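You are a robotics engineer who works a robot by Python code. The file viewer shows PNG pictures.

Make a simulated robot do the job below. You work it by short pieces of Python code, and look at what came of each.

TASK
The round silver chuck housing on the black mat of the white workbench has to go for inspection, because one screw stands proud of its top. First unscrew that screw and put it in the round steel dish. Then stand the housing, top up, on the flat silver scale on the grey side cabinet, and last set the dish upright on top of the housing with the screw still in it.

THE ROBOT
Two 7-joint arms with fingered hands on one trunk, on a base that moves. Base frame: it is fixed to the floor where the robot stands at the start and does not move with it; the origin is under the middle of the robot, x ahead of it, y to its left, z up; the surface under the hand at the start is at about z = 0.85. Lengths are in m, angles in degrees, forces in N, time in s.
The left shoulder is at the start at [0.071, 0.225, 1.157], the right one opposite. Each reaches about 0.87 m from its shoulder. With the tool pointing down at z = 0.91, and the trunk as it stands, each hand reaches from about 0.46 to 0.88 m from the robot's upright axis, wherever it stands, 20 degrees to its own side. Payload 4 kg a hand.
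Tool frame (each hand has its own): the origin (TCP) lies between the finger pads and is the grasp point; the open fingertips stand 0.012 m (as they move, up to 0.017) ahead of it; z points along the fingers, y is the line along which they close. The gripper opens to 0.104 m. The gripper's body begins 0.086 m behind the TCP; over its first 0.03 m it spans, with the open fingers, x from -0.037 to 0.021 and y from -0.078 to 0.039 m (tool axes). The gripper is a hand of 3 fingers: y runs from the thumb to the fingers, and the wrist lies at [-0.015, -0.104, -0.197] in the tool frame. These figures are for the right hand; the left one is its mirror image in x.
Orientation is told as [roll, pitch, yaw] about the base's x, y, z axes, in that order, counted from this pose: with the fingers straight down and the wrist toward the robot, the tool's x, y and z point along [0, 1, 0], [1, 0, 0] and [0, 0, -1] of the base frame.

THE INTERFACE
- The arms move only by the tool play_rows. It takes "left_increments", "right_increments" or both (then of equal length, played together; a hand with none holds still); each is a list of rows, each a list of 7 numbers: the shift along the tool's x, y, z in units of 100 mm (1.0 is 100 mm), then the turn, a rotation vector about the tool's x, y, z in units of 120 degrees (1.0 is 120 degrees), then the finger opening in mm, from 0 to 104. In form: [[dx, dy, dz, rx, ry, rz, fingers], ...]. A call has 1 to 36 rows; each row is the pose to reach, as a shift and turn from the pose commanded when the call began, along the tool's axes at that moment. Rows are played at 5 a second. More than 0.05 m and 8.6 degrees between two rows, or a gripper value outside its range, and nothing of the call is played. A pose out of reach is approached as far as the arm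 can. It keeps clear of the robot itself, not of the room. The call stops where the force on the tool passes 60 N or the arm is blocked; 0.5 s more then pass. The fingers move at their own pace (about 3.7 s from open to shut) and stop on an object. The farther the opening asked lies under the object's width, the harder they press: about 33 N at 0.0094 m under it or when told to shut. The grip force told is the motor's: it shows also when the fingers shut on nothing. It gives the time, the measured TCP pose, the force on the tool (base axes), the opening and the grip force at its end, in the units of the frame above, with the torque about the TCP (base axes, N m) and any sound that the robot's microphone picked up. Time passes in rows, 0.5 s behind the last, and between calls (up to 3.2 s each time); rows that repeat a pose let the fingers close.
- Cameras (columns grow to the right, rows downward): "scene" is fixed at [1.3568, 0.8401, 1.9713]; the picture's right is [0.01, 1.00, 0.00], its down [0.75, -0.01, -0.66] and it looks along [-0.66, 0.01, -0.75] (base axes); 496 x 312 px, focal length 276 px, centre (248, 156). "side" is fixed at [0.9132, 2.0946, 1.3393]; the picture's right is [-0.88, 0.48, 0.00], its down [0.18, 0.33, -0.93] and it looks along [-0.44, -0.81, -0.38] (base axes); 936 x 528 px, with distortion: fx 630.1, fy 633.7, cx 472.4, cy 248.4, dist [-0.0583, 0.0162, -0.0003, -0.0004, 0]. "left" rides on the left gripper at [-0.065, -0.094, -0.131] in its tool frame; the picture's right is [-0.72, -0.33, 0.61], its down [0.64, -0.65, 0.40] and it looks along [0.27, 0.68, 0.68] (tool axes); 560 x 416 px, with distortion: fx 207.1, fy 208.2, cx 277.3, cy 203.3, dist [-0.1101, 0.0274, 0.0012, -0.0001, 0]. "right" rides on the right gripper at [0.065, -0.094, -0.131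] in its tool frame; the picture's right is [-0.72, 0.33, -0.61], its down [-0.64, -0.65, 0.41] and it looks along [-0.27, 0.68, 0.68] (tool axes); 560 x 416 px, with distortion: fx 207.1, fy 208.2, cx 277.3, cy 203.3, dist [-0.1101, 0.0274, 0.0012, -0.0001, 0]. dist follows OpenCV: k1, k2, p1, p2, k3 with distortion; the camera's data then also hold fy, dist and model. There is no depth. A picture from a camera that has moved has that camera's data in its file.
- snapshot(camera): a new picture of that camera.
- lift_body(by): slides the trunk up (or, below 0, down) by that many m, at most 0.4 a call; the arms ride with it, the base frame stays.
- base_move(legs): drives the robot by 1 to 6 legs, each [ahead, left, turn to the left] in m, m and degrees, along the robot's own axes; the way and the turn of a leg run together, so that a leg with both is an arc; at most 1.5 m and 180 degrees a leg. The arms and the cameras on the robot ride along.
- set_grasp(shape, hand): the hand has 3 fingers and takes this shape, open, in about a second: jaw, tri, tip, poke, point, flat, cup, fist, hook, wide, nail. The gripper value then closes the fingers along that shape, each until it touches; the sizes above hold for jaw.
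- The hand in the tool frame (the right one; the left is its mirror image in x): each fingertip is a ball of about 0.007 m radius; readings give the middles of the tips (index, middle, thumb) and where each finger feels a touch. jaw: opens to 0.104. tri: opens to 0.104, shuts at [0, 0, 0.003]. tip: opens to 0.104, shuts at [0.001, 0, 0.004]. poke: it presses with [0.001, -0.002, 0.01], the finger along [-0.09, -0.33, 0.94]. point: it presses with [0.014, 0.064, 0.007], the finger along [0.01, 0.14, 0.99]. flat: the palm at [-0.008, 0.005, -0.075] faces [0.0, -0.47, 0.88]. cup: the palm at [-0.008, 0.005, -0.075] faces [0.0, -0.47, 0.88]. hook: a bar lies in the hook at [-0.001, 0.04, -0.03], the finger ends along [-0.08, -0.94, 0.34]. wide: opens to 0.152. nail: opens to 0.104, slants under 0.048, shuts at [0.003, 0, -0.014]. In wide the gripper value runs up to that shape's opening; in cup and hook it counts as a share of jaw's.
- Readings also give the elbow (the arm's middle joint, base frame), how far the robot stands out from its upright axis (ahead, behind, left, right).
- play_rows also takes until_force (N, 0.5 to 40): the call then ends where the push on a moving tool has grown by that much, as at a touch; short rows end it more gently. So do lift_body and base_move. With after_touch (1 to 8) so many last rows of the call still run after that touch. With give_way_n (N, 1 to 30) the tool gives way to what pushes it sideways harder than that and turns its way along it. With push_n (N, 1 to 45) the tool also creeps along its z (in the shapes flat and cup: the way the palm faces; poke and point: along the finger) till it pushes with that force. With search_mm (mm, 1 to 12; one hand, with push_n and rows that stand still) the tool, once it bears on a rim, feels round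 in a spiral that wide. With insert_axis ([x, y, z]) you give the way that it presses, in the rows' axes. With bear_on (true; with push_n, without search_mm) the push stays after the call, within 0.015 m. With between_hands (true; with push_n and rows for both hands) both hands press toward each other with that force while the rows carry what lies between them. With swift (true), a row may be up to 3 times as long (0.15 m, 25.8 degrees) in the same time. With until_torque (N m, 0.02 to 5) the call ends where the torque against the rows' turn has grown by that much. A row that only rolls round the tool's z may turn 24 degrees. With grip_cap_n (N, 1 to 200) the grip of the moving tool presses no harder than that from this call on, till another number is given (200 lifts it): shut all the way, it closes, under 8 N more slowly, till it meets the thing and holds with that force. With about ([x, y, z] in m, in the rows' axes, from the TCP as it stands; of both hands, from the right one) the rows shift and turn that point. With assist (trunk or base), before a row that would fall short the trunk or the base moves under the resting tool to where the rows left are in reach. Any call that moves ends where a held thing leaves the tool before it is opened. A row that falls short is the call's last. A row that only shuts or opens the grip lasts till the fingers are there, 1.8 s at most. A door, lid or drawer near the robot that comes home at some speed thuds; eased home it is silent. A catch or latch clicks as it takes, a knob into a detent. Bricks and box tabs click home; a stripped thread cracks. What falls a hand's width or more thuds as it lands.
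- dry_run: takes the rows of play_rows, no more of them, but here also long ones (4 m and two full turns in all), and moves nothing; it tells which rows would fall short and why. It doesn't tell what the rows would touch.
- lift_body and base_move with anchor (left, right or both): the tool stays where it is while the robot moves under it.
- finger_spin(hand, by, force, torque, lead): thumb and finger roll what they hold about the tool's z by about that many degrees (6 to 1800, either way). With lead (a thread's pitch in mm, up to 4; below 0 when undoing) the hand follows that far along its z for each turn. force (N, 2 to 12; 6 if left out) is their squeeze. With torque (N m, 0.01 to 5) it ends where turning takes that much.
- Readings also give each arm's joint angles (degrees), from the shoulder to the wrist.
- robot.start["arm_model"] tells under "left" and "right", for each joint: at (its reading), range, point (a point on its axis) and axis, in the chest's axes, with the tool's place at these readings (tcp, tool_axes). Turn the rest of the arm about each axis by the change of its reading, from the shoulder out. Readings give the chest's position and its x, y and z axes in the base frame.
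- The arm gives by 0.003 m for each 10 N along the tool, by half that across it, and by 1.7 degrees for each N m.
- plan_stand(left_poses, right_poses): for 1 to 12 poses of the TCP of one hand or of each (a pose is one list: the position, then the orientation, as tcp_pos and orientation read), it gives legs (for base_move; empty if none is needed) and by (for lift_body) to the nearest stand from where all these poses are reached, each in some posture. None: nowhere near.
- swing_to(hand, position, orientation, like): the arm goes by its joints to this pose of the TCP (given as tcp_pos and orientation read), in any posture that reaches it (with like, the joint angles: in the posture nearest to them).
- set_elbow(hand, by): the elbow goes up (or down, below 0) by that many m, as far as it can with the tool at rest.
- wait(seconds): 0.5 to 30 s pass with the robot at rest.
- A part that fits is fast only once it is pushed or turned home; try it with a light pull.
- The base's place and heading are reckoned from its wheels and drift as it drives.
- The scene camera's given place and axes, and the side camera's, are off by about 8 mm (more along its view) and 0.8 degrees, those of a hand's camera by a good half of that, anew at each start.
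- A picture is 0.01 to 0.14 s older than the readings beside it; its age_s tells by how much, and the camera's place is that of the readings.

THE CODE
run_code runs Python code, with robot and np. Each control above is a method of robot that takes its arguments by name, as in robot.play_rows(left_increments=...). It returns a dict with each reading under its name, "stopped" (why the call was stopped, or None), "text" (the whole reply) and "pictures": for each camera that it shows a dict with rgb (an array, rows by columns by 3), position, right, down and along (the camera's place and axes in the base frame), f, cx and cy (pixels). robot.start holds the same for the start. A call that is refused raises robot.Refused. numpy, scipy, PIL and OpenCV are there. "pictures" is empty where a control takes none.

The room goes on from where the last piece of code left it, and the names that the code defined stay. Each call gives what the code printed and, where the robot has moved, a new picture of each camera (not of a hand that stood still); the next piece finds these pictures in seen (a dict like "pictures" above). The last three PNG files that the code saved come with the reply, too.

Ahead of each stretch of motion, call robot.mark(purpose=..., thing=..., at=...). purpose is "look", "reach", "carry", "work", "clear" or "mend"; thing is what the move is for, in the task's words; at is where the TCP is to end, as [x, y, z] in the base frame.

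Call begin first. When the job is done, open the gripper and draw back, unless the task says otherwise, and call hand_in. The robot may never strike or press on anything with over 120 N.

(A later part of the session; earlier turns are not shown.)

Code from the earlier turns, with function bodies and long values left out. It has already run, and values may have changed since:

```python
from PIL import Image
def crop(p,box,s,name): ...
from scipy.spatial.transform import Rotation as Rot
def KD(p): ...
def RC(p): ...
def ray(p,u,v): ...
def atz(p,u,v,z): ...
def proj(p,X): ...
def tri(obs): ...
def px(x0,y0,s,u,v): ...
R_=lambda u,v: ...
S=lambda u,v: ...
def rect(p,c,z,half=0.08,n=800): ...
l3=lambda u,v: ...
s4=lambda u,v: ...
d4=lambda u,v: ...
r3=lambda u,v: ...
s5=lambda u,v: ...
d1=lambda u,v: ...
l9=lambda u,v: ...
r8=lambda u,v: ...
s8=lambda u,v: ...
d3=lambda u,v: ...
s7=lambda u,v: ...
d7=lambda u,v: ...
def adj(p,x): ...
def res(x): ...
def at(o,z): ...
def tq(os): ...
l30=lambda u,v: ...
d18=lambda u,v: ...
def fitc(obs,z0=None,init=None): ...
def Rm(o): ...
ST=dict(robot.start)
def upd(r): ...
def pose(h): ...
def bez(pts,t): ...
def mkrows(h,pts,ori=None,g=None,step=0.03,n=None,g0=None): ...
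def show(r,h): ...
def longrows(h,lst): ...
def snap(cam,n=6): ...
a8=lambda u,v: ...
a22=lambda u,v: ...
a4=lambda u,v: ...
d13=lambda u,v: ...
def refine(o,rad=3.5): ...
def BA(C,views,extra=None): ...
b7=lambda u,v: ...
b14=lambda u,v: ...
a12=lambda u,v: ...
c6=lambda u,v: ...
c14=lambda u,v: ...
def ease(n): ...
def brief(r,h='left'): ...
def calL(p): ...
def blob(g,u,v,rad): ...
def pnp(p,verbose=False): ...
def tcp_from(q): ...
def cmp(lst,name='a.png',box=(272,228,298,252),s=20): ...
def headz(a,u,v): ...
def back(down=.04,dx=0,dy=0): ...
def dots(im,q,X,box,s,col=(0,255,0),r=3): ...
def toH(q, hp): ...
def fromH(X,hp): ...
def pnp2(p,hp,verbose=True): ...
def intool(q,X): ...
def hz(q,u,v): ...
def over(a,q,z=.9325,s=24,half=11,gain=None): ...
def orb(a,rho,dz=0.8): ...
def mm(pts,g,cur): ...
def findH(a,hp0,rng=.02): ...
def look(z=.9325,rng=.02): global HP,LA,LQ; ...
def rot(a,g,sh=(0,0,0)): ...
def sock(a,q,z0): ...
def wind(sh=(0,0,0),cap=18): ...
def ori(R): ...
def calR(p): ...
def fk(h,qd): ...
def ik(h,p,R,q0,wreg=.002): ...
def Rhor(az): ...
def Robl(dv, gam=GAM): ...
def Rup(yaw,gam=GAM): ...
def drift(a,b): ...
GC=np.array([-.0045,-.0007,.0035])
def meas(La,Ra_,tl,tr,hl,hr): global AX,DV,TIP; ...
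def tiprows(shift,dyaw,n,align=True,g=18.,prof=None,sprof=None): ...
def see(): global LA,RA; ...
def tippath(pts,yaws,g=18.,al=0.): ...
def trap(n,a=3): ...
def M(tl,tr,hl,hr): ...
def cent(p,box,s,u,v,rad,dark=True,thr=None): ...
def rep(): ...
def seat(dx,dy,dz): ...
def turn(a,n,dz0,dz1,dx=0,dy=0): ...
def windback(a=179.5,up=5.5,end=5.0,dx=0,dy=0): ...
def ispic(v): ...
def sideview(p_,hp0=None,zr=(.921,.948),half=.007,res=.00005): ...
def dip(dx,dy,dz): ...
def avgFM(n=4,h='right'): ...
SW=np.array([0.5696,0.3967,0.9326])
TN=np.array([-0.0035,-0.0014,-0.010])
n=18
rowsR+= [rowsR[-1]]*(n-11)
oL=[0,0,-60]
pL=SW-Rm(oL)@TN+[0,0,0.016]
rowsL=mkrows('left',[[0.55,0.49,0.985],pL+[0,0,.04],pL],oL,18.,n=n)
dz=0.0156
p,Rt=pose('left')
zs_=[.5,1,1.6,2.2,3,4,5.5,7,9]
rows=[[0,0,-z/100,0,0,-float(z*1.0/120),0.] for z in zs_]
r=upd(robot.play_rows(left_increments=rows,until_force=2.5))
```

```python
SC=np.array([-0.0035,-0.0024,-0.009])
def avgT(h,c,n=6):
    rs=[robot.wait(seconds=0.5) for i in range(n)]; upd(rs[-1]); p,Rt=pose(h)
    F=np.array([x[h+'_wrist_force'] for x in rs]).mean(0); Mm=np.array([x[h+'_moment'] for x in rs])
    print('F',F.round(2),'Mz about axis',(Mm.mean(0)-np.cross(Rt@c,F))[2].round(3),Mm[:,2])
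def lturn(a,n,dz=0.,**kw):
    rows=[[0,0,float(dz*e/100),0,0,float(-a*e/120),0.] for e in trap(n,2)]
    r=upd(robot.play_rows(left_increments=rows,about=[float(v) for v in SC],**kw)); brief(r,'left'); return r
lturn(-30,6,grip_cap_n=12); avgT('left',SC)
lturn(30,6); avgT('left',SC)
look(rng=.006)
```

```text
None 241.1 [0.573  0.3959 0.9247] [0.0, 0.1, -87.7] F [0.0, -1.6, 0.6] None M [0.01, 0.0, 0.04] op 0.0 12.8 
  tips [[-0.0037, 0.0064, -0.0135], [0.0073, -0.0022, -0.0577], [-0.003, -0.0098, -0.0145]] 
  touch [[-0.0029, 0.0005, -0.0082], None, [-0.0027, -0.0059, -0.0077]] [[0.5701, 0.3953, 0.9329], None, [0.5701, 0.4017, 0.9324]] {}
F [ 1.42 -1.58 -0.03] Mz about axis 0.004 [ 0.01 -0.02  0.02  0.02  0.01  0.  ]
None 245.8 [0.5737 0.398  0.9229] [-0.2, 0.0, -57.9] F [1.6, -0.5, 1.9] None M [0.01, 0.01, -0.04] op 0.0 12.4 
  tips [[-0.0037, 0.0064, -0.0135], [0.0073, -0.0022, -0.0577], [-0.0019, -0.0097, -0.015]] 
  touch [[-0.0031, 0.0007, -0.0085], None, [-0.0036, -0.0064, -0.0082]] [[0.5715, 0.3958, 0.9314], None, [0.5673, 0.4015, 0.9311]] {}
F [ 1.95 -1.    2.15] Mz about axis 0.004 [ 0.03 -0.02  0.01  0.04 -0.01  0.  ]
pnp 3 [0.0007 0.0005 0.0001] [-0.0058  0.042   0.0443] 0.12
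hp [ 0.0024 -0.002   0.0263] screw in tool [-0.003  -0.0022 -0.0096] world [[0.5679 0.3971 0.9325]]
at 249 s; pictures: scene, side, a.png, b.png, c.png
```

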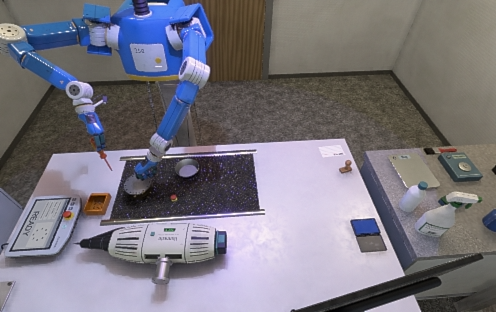

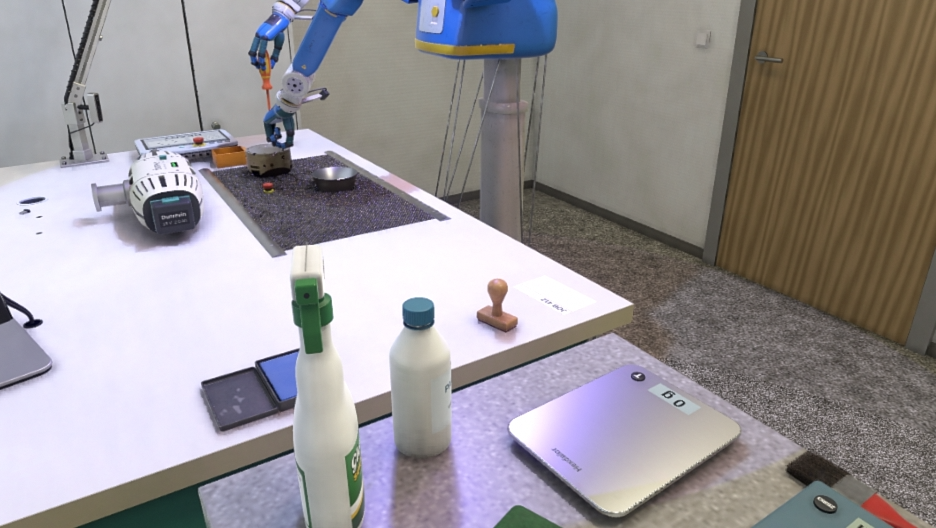

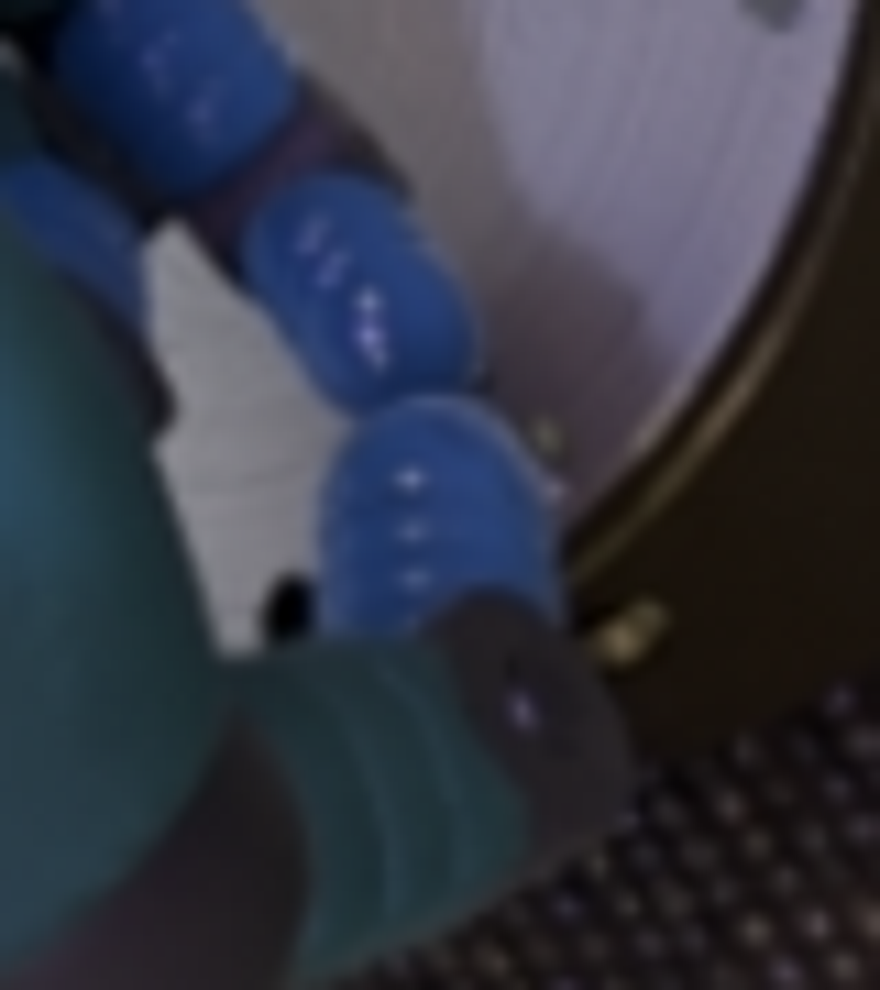

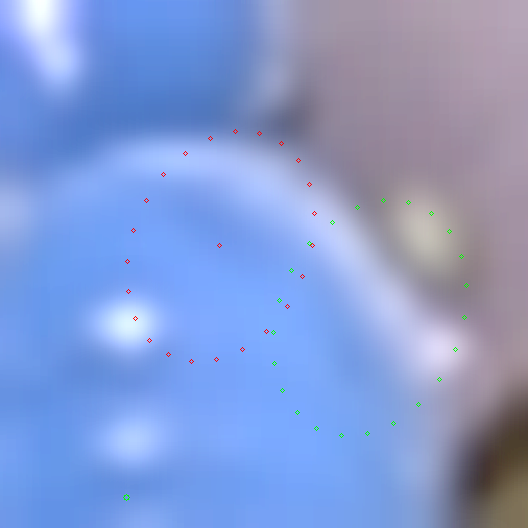

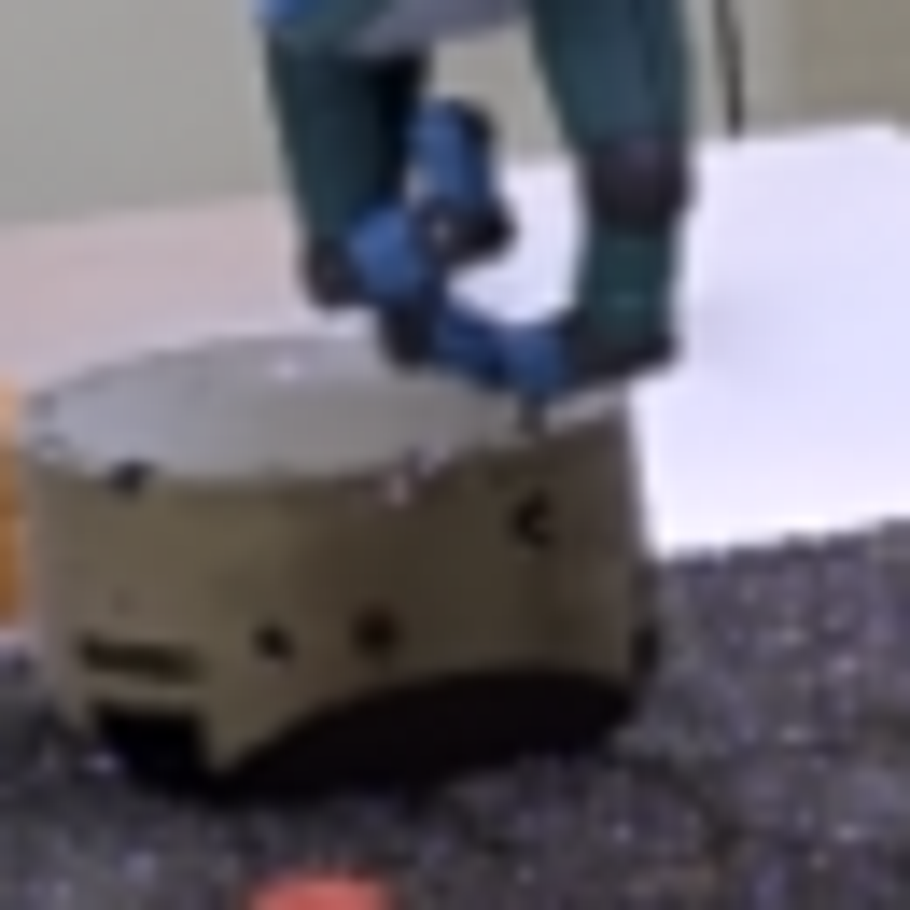

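```python
p,Rt=pose('left'); side=Rt.T@np.array([1.95,-1.0,0])*0.3
yaw=np.r_[-40*trap(7,2),-40+50*trap(10,2),[10,10]]
zz=np.r_[np.linspace(.3,1.4,7),[2,2.6,3.1,3.4,3.5,3.6,3.7,3.8,3.9,4.0],[4,4]]
rows=[[float(side[0]/100),float(side[1]/100),-float(z/100),0,0,float(-a/120),0.] for a,z in zip(yaw,zz)]
r=upd(robot.play_rows(left_increments=rows,about=[float(v) for v in SC])); brief(r,'left'); look(rng=.006)
```

```text
None 252.7 [0.5739 0.3977 0.9263] [0.0, -0.3, -47.9] F [0.8, 0.3, 0.7] [0.54, 0.39, -0.33] M [0.0, -0.02, 0.04] op 0.0 12.2 
  tips [[-0.0039, 0.0038, -0.0127], [0.0088, -0.0029, -0.0589], [-0.0019, -0.0097, -0.015]] 
  touch [[-0.0025, 0.0007, -0.0081], None, [-0.0032, -0.006, -0.0083]] [[0.5725, 0.3955, 0.9344], None, [0.5675, 0.4, 0.9346]] {}
pnp 3 [-0.0003  0.0004  0.    ] [-0.0144 -0.0128  0.7431] 0.03
hp [ 0.0031 -0.0026  0.0218] screw in tool [-0.0032 -0.0021 -0.0048] world [[0.5689 0.3967 0.9325]]
at 253 s; pictures: scene, left, side, a.png, b.png, c.png
```

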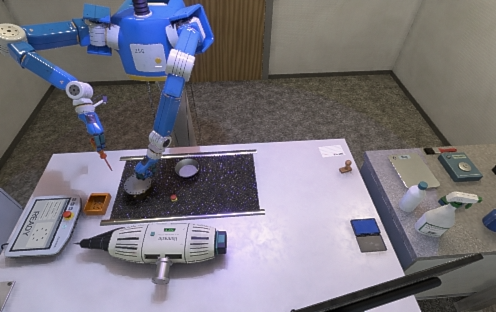

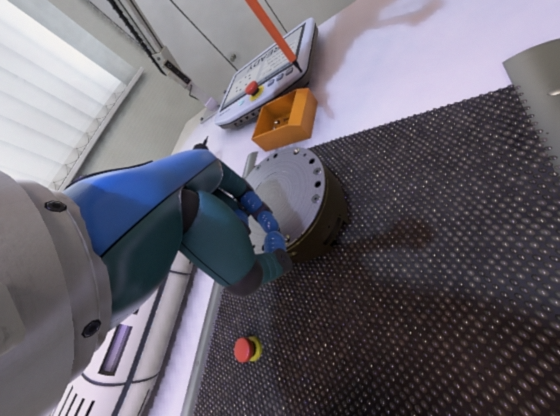

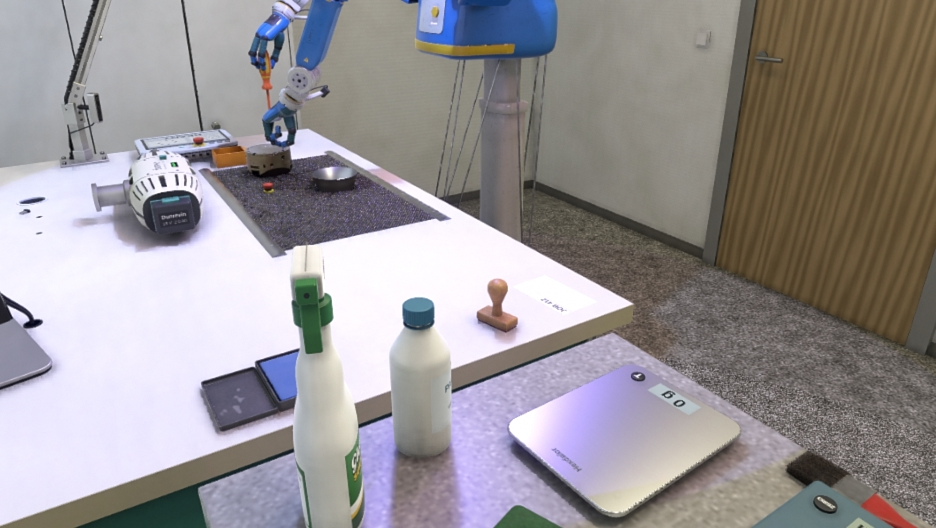

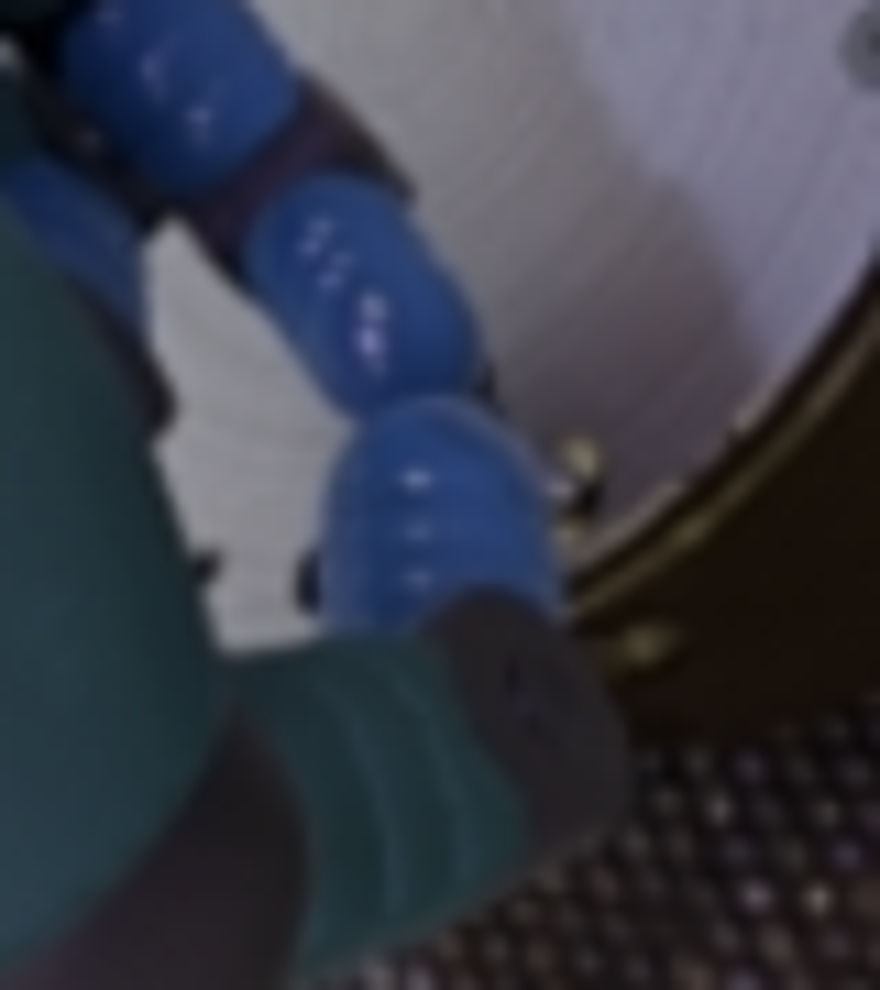

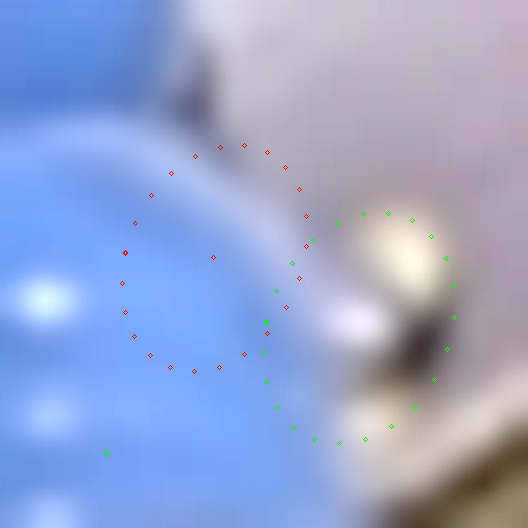

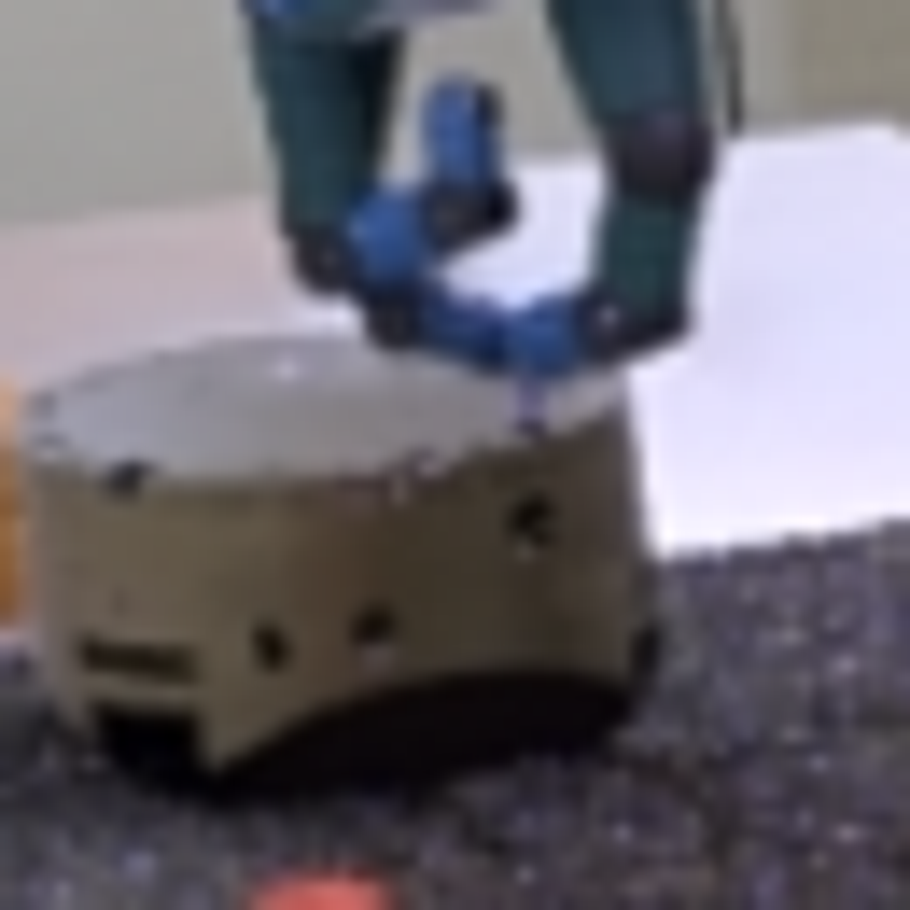

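```python
p,Rt=pose('left'); DC=np.array([0.479,0.556])
for yw in (-48,-60,-75,-90):
    oD=[0,0,yw]; tg=np.r_[DC,0.898]-Rm(oD)@[-0.002,0.004,0]
    rows=mkrows('left',[p+[0,0,.03],p+[0,0,.03],tg+[0,0,.06],tg+[0,0,.05],tg-[0,0,.04]],oD,0.,step=.035)
    t=robot.dry_run(left_increments=rows)['text']; print(yw,len(rows),t[:200])
    if t.startswith('every'): break
rows=mkrows('left',[p+[0,0,.03],p+[0,0,.03],tg+[0,0,.06],tg+[0,0,.04],tg],oD,0.,step=.03)
print(np.round([p+Rt@np.array(x[:3])/10 for x in rows],4))
if t.startswith('every') and robot.dry_run(left_increments=rows)['text'].startswith('every'):
    robot.mark(purpose='carry',thing='screw',at=[float(v) for v in tg-[0,0,.041]])
    r=upd(robot.play_rows(left_increments=rows,grip_cap_n=9)); brief(r,'left')
    LA=snap('left'); RA=snap('right'); SD=snap('side'); crop(SD,(235,110,385,210),7,'a.png')
    im=rect(calL(LA),DC,0.887,0.075,600); Image.fromarray(np.array(im)).save('b.png')
```

```text
-48 12 every row is in reach
left fingertips at the last pose, as now bent (base frame): [[0.478, 0.555, 0.872], [0.481, 0.568, 0.919], [0.469, 0.567, 0.875]]
[[0.5739 0.3978 0.9309]
 [0.5717 0.4014 0.9423]
 [0.5629 0.4164 0.9495]
 [0.5508 0.4368 0.952 ]
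 [0.537  0.4601 0.9522]
 [0.5225 0.4847 0.9507]
 [0.508  0.5092 0.9472]
 [0.4946 0.5319 0.9411]
 [0.4837 0.5503 0.9306]
 [0.4785 0.5591 0.9151]
 [0.4778 0.5603 0.9026]
 [0.4778 0.5603 0.898 ]]
None 256.3 [0.476  0.5614 0.9005] [0.1, 0.3, -48.0] F [-0.3, 0.1, 1.2] None M [0.02, -0.01, 0.02] op 0.0 5.0 
  tips [[-0.0039, 0.0038, -0.0127], [0.0081, -0.0042, -0.0534], [-0.0033, -0.0093, -0.0164]] 
  touch [[-0.0026, 0.0008, -0.0069], None, [-0.0042, -0.0039, -0.0123]] [[0.4746, 0.559, 0.9074], None, [0.4703, 0.5614, 0.9128]] {}
at 256 s; pictures: scene, left, side, a.png, b.png
```

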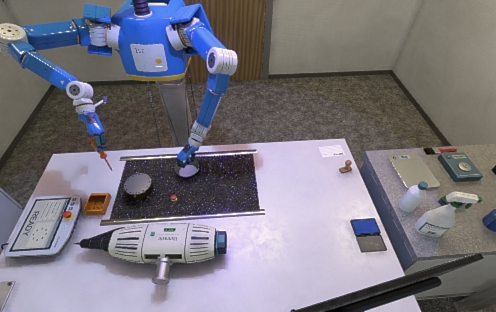

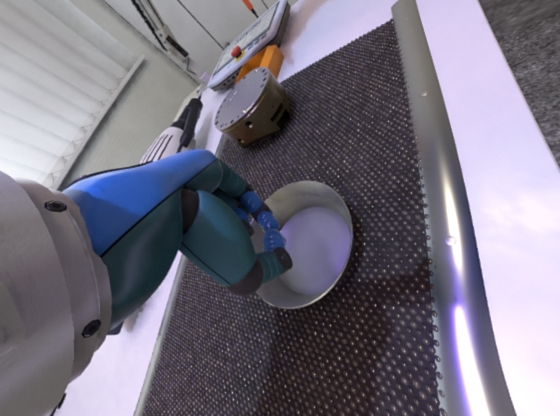

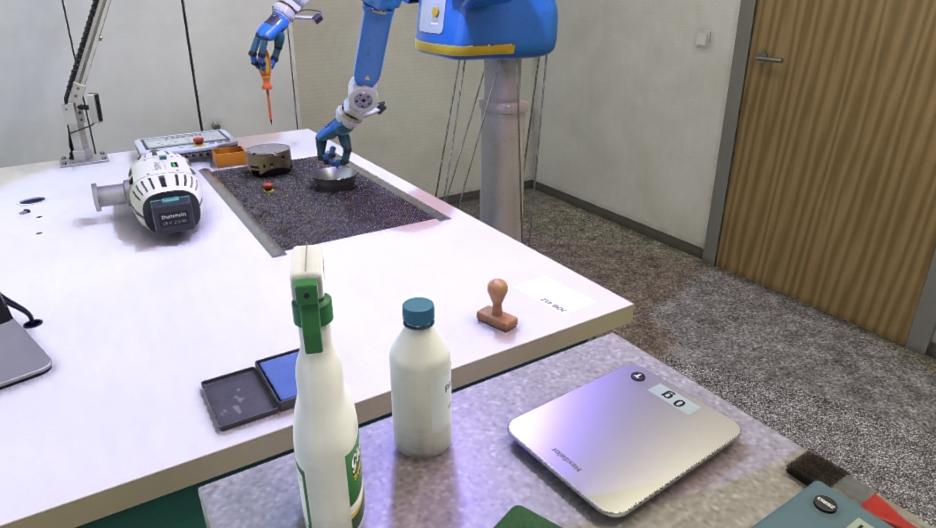

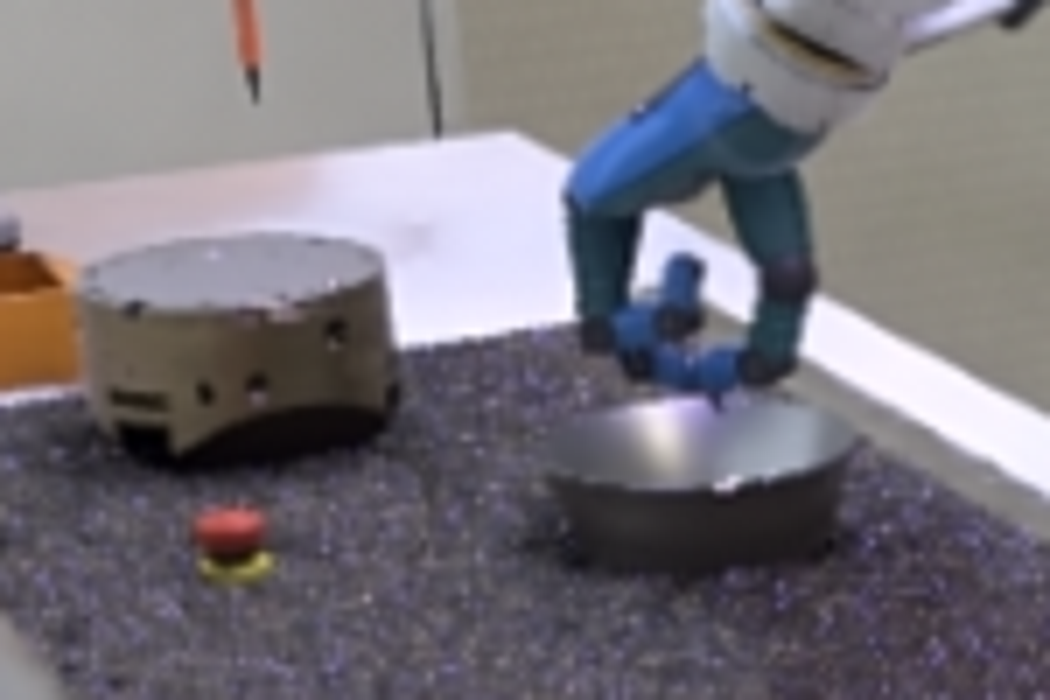

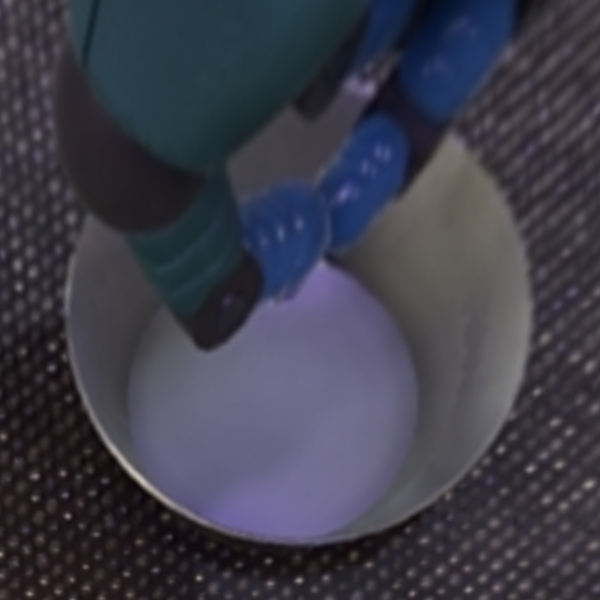

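```python
dz=0.0435
rows=[[0,0,float(dz*10*e),0,0,0,0.] for e in ease(5)]+[[0,0,dz*10,0,0,0,14.]]
r=upd(robot.play_rows(left_increments=rows)); brief(r,'left')
LA=snap('left'); crop(LA,(200,150,360,310),6,'a.png')
```

```text
None 258.3 [0.4772 0.5621 0.8553] [0.2, 0.2, -47.9] F [-0.5, -0.1, 0.5] None M [-0.05, 0.01, 0.0] op 0.0144 0.1 
  tips [[-0.0024, 0.0157, -0.0141], [0.0092, -0.0039, -0.0503], [-0.0028, -0.0153, -0.0152]] 
  touch None  {}
at 258 s; pictures: scene, left, side, a.png
```

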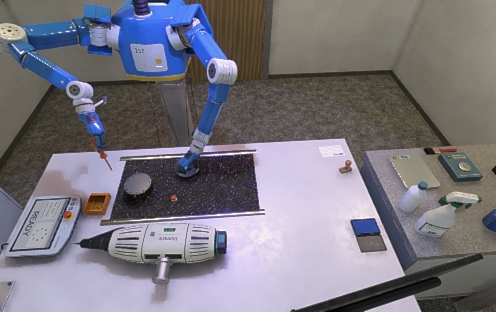

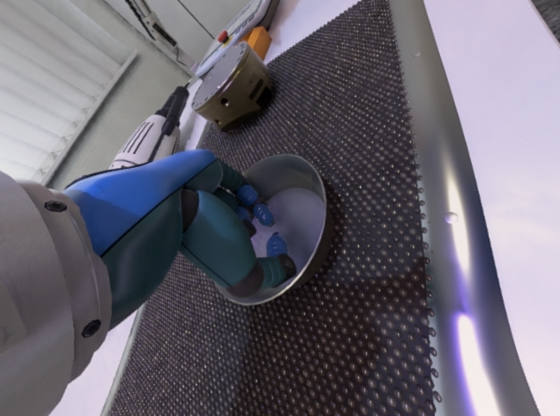

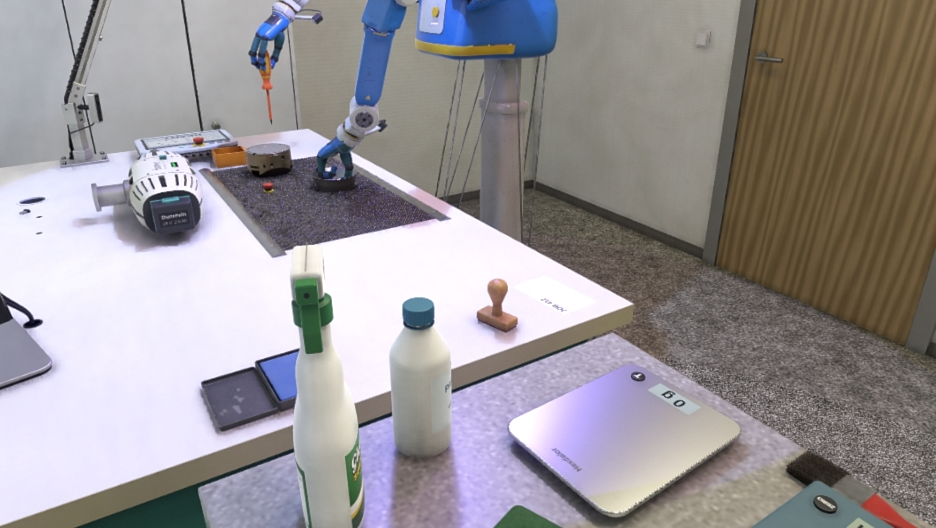

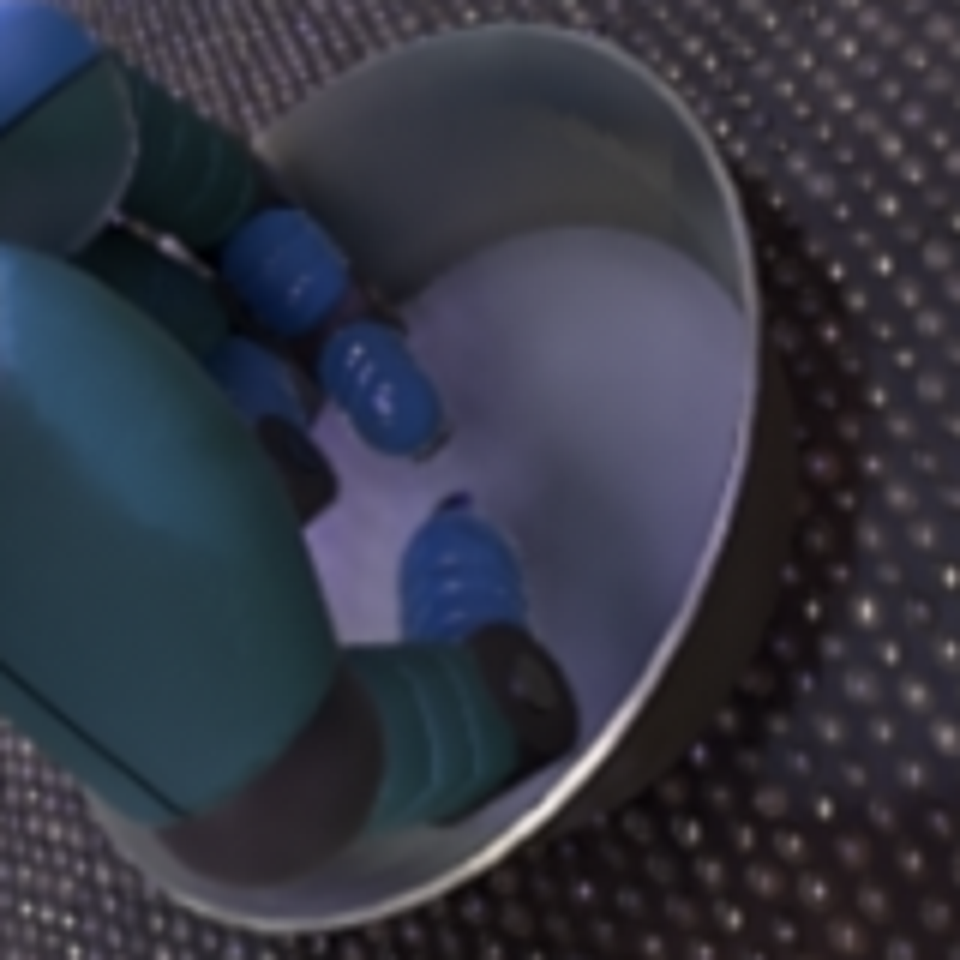

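```python
p,Rt=pose('left'); robot.mark(purpose='clear',thing='screw',at=[float(v) for v in p+[0,0,.10]])
r=upd(robot.play_rows(left_increments=mkrows('left',[p+[0,0,.10]],None,14.,n=6))); brief(r,'left')
LA=snap('left'); crop(LA,(250,190,390,330),6,'a.png'); RA=snap('right'); crop(RA,(90,100,340,416),3,'b.png'); print(ST['right_joint angles'],ST['chest position'])
```

```text
None 260.0 [0.4774 0.5613 0.9557] [0.2, 0.2, -47.9] F [0.7, 0.2, -0.1] None M [0.0, -0.01, -0.01] op 0.0143 0.0 
  tips [[-0.0031, 0.0147, -0.0124], [0.0087, -0.0041, -0.0469], [-0.0028, -0.0153, -0.0152]] 
  touch None  {}
[90.7, 67.7, -99.7, 119.4, 47.3, -44.9, 53.9] [-0.0117, 0.3845, 1.3644]
at 260 s; pictures: scene, left, side, a.png, b.png
```

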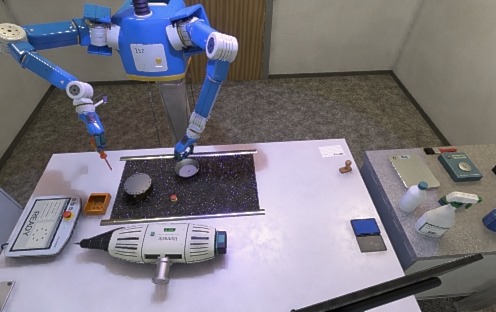

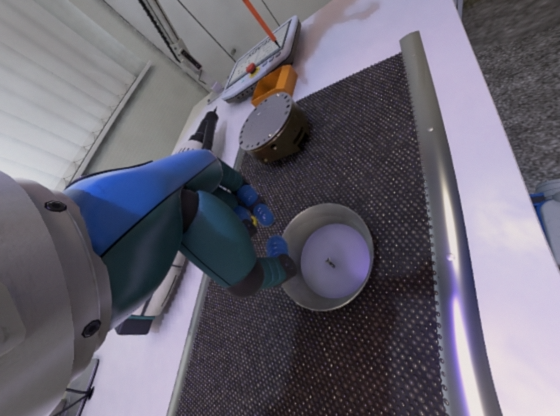

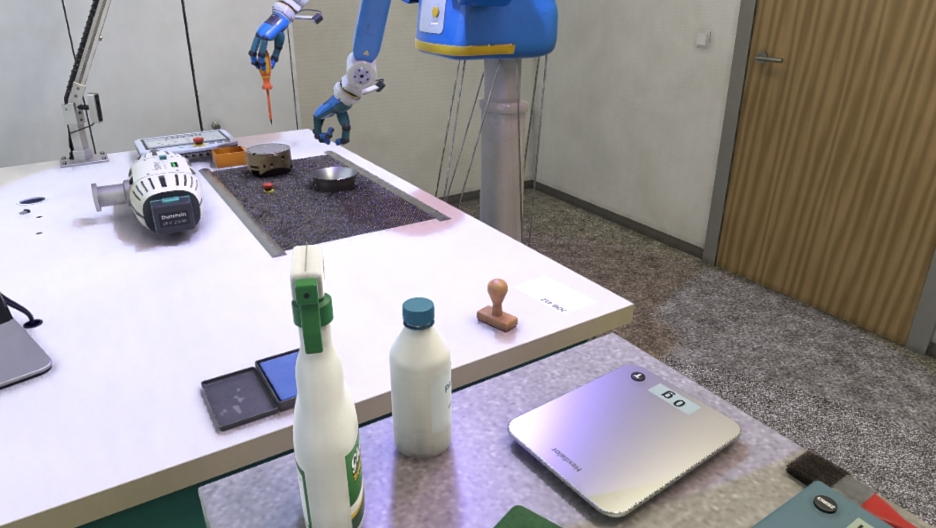

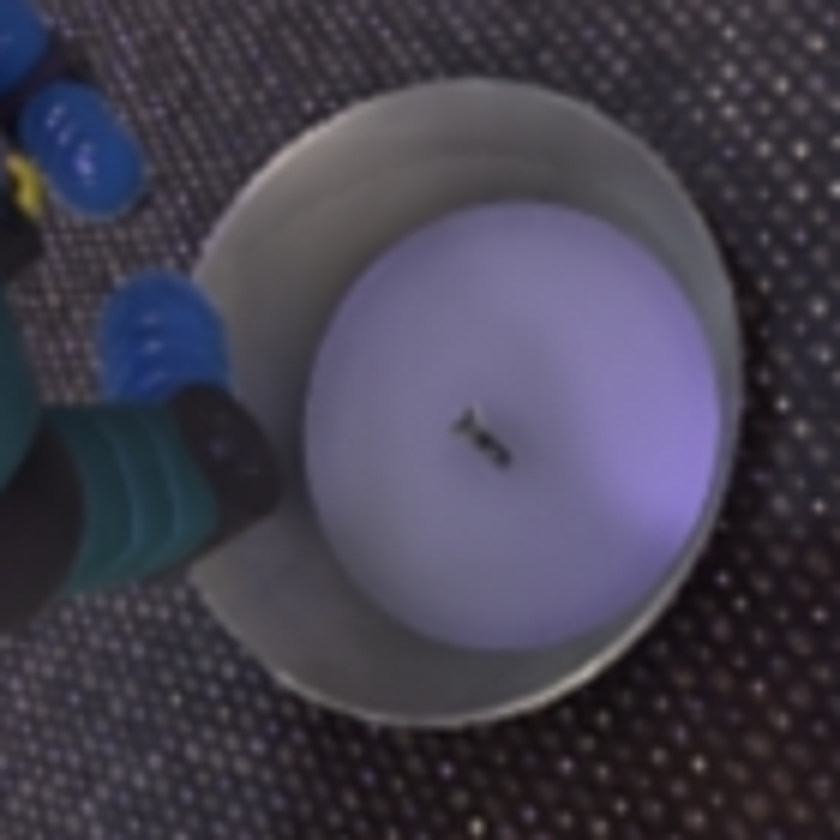

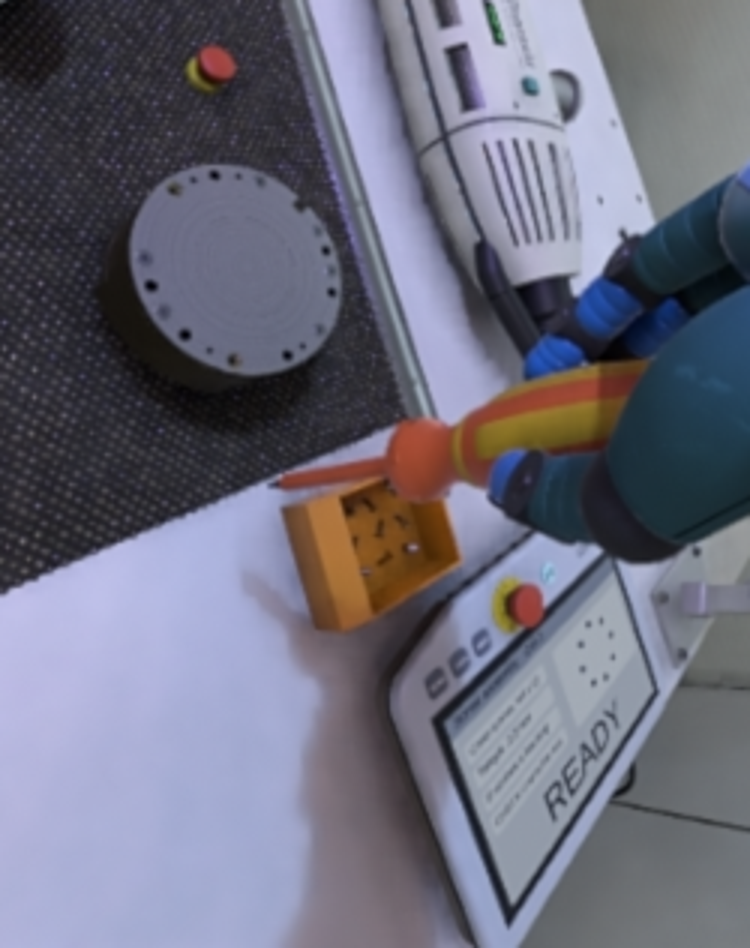

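```python
ch=np.array(ST['chest position']); G0c=np.array([0.533,0.026,0.8637])
def hd(a): return (np.cos(np.radians(a)),np.sin(np.radians(a)))
for dzc in (0,-.1,-.17,-.25):
  for head in (95,110,125):
    q_=np.array(ST['right_joint angles']); p,Rt=pose('right'); c=ch+[0,0,dzc]; out=[]
    Rl=Robl(hd(head),22); seq=[(p+[0,0,dzc],Rt),(G0c+[0,0,.05],Rl),(G0c-Rl@GC,Rl),(G0c,Robl(hd(head),90)),(G0c,Robl(hd(186.4),90))]
    for (pa,Ra),(pb,Rb) in zip(seq[:-1],seq[1:]):
        rv=Rot.from_matrix(Ra.T@Rb).as_rotvec(); worst=(0,99)
        for t in np.linspace(0,1,7)[1:]:
            q_,e,m=ik('right',pa+(pb-pa)*t-c,Ra@Rot.from_rotvec(rv*t).as_matrix(),q_); worst=(max(worst[0],e),min(worst[1],m))
        out.append((round(worst[0],3),round(worst[1]),q_.round().astype(int).tolist()))
    print(dzc,head,out[1:])
```

```text
0 95 [(np.float64(0.166), 9, [33, 29, 57, 11, 57, -83, -51]), (np.float64(0.0), 24, [11, 52, -31, 87, 37, -39, 24]), (np.float64(0.0), 35, [38, 41, -37, 37, 98, -80, -113])]
0 110 [(np.float64(0.433), 8, [34, 34, -3, 10, 107, -83, -52]), (np.float64(0.218), 9, [11, 51, -28, 83, 58, -38, -8]), (np.float64(0.0), 35, [38, 41, -37, 37, 98, -80, -113])]
0 125 [(np.float64(0.685), 8, [39, 37, -38, 11, 132, -86, -56]), (np.float64(0.46), 9, [12, 47, -21, 77, 72, -46, -39]), (np.float64(0.0), 35, [38, 41, -37, 37, 98, -80, -113])]
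-0.1 95 [(np.float64(0.0), 36, [17, 34, 13, 49, 103, -79, -24]), (np.float64(0.0), 42, [17, 68, -36, 102, 44, -45, 35]), (np.float64(0.0), 34, [38, 56, -42, 61, 108, -81, -99])]
-0.1 110 [(np.float64(0.048), 9, [39, 37, 10, 11, 94, -95, -44]), (np.float64(0.0), 31, [17, 68, -35, 98, 62, -40, 7]), (np.float64(0.0), 34, [38, 56, -42, 61, 108, -81, -99])]
-0.1 125 [(np.float64(0.321), 9, [44, 41, -41, 11, 135, -97, -50]), (np.float64(0.112), 9, [15, 63, -26, 92, 78, -47, -24]), (np.float64(0.0), 34, [38, 56, -42, 61, 108, -81, -99])]
-0.17 95 [(np.float64(0.0), 38, [13, 39, 12, 65, 106, -77, -11]), (np.float64(0.0), 35, [23, 78, -39, 109, 52, -47, 39]), (np.float64(0.0), 33, [42, 64, -44, 69, 113, -82, -92])]
-0.17 110 [(np.float64(0.0), 24, [27, 44, -1, 43, 113, -91, -24]), (np.float64(0.0), 32, [20, 76, -32, 104, 68, -44, 10]), (np.float64(0.0), 33, [42, 64, -44, 69, 113, -82, -92])]
-0.17 125 [(np.float64(0.101), 7, [48, 42, -16, 11, 112, -106, -43]), (np.float64(0.0), 19, [18, 71, -25, 98, 82, -50, -18]), (np.float64(0.0), 33, [42, 64, -44, 69, 113, -82, -92])]
-0.25 95 [(np.float64(0.0), 39, [11, 44, 13, 76, 108, -76, 1]), (np.float64(0.0), 30, [30, 87, -38, 114, 63, -51, 39]), (np.float64(0.0), 30, [48, 71, -46, 75, 119, -85, -87])]
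-0.25 110 [(np.float64(0.0), 27, [24, 49, 1, 59, 118, -88, -11]), (np.float64(0.0), 33, [24, 83, -29, 109, 76, -50, 12]), (np.float64(0.0), 30, [48, 71, -46, 75, 119, -85, -87])]
-0.25 125 [(np.float64(0.0), 11, [41, 50, -17, 35, 123, -104, -26]), (np.float64(0.0), 20, [22, 78, -23, 103, 88, -55, -14]), (np.float64(0.0), 30, [48, 71, -46, 75, 119, -85, -87])]
at 260 s; pictures: none, as the robot has not moved
```

```python
Rl=Robl(hd(95),19); oLay=ori(Rl); pLay=G0c-Rl@GC; print(oLay,pLay)
rows=mkrows('right',[pLay+[0,0,.175]],oLay,18.)
t=robot.dry_run(right_increments=rows)['text']; print(len(rows),t)
if t.startswith('every'):
    robot.mark(purpose='carry',thing='screwdriver',at=[float(v) for v in pLay])
    r=upd(robot.play_rows(right_increments=rows,grip_cap_n=10)); brief(r,'right')
    if r['stopped'] is None:
        r=upd(robot.lift_body(by=-0.13,anchor='left')); brief(r,'right'); brief(r,'left'); print(r['right_joint angles'],r['right_elbow'],r['left_joint angles'])
        RA=snap('right'); LA=snap('left'); crop(snap('side'),(200,50,400,190),6,'a.png'); crop(snap('scene'),(20,90,180,240),6,'b.png')
```

```text
[71.  0.  5.] [0.5339 0.0242 0.8691]
18 every row is in reach
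right fingertips at the last pose, as now bent (base frame): [[0.551, 0.032, 1.048], [0.555, 0.027, 1.032], [0.515, 0.025, 1.043]]
None 264.3 [0.5344 0.0249 1.0432] [70.8, 0.0, 5.1] F [-1.3, -0.2, -1.1] None M [-0.01, 0.03, -0.01] op 0.024 10.0 
  tips [[0.0056, 0.0168, 0.0046], [-0.0114, 0.0212, 0.0042], [-0.0009, -0.0188, 0.0031]] 
  touch [[0.0024, 0.0128, 0.0041], [-0.009, 0.0166, 0.0024], [-0.003, -0.0136, 0.003]] [[0.5467, 0.0307, 1.0441], [0.551, 0.0257, 1.0339], [0.5207, 0.0255, 1.0394]] {}
None 266.5 [0.535  0.0252 0.9341] [70.8, 0.0, 5.1] F [0.0, -0.1, -0.8] None M [0.06, -0.01, -0.01] op 0.024 9.8 
  tips [[0.0056, 0.0168, 0.0046], [-0.0114, 0.0212, 0.0042], [-0.0009, -0.0188, 0.0031]] 
  touch [[0.0024, 0.0129, 0.0036], [-0.0089, 0.0168, 0.003], [-0.0033, -0.0137, 0.0028]] [[0.5475, 0.0305, 0.9352], [0.5517, 0.0266, 0.9247], [0.5212, 0.0255, 0.9301]] {}
None 266.5 [0.477  0.5606 0.9566] [0.2, 0.2, -47.9] F [1.0, -0.4, 0.2] None M [0.02, 0.0, 0.0] op 0.0143 0.0 
  tips [[-0.0031, 0.0147, -0.0124], [0.0087, -0.0041, -0.0469], [-0.0028, -0.0153, -0.0152]] 
  touch None  {}
[16.8, 62.3, -29.6, 63.8, 154.7, -59.9, -27.7] [0.1525, -0.1137, 1.1098] [115.2, 62.1, -147.0, 120.6, 161.0, 7.4, -53.9]
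at 267 s; pictures: scene, right, side, a.png, b.png
```

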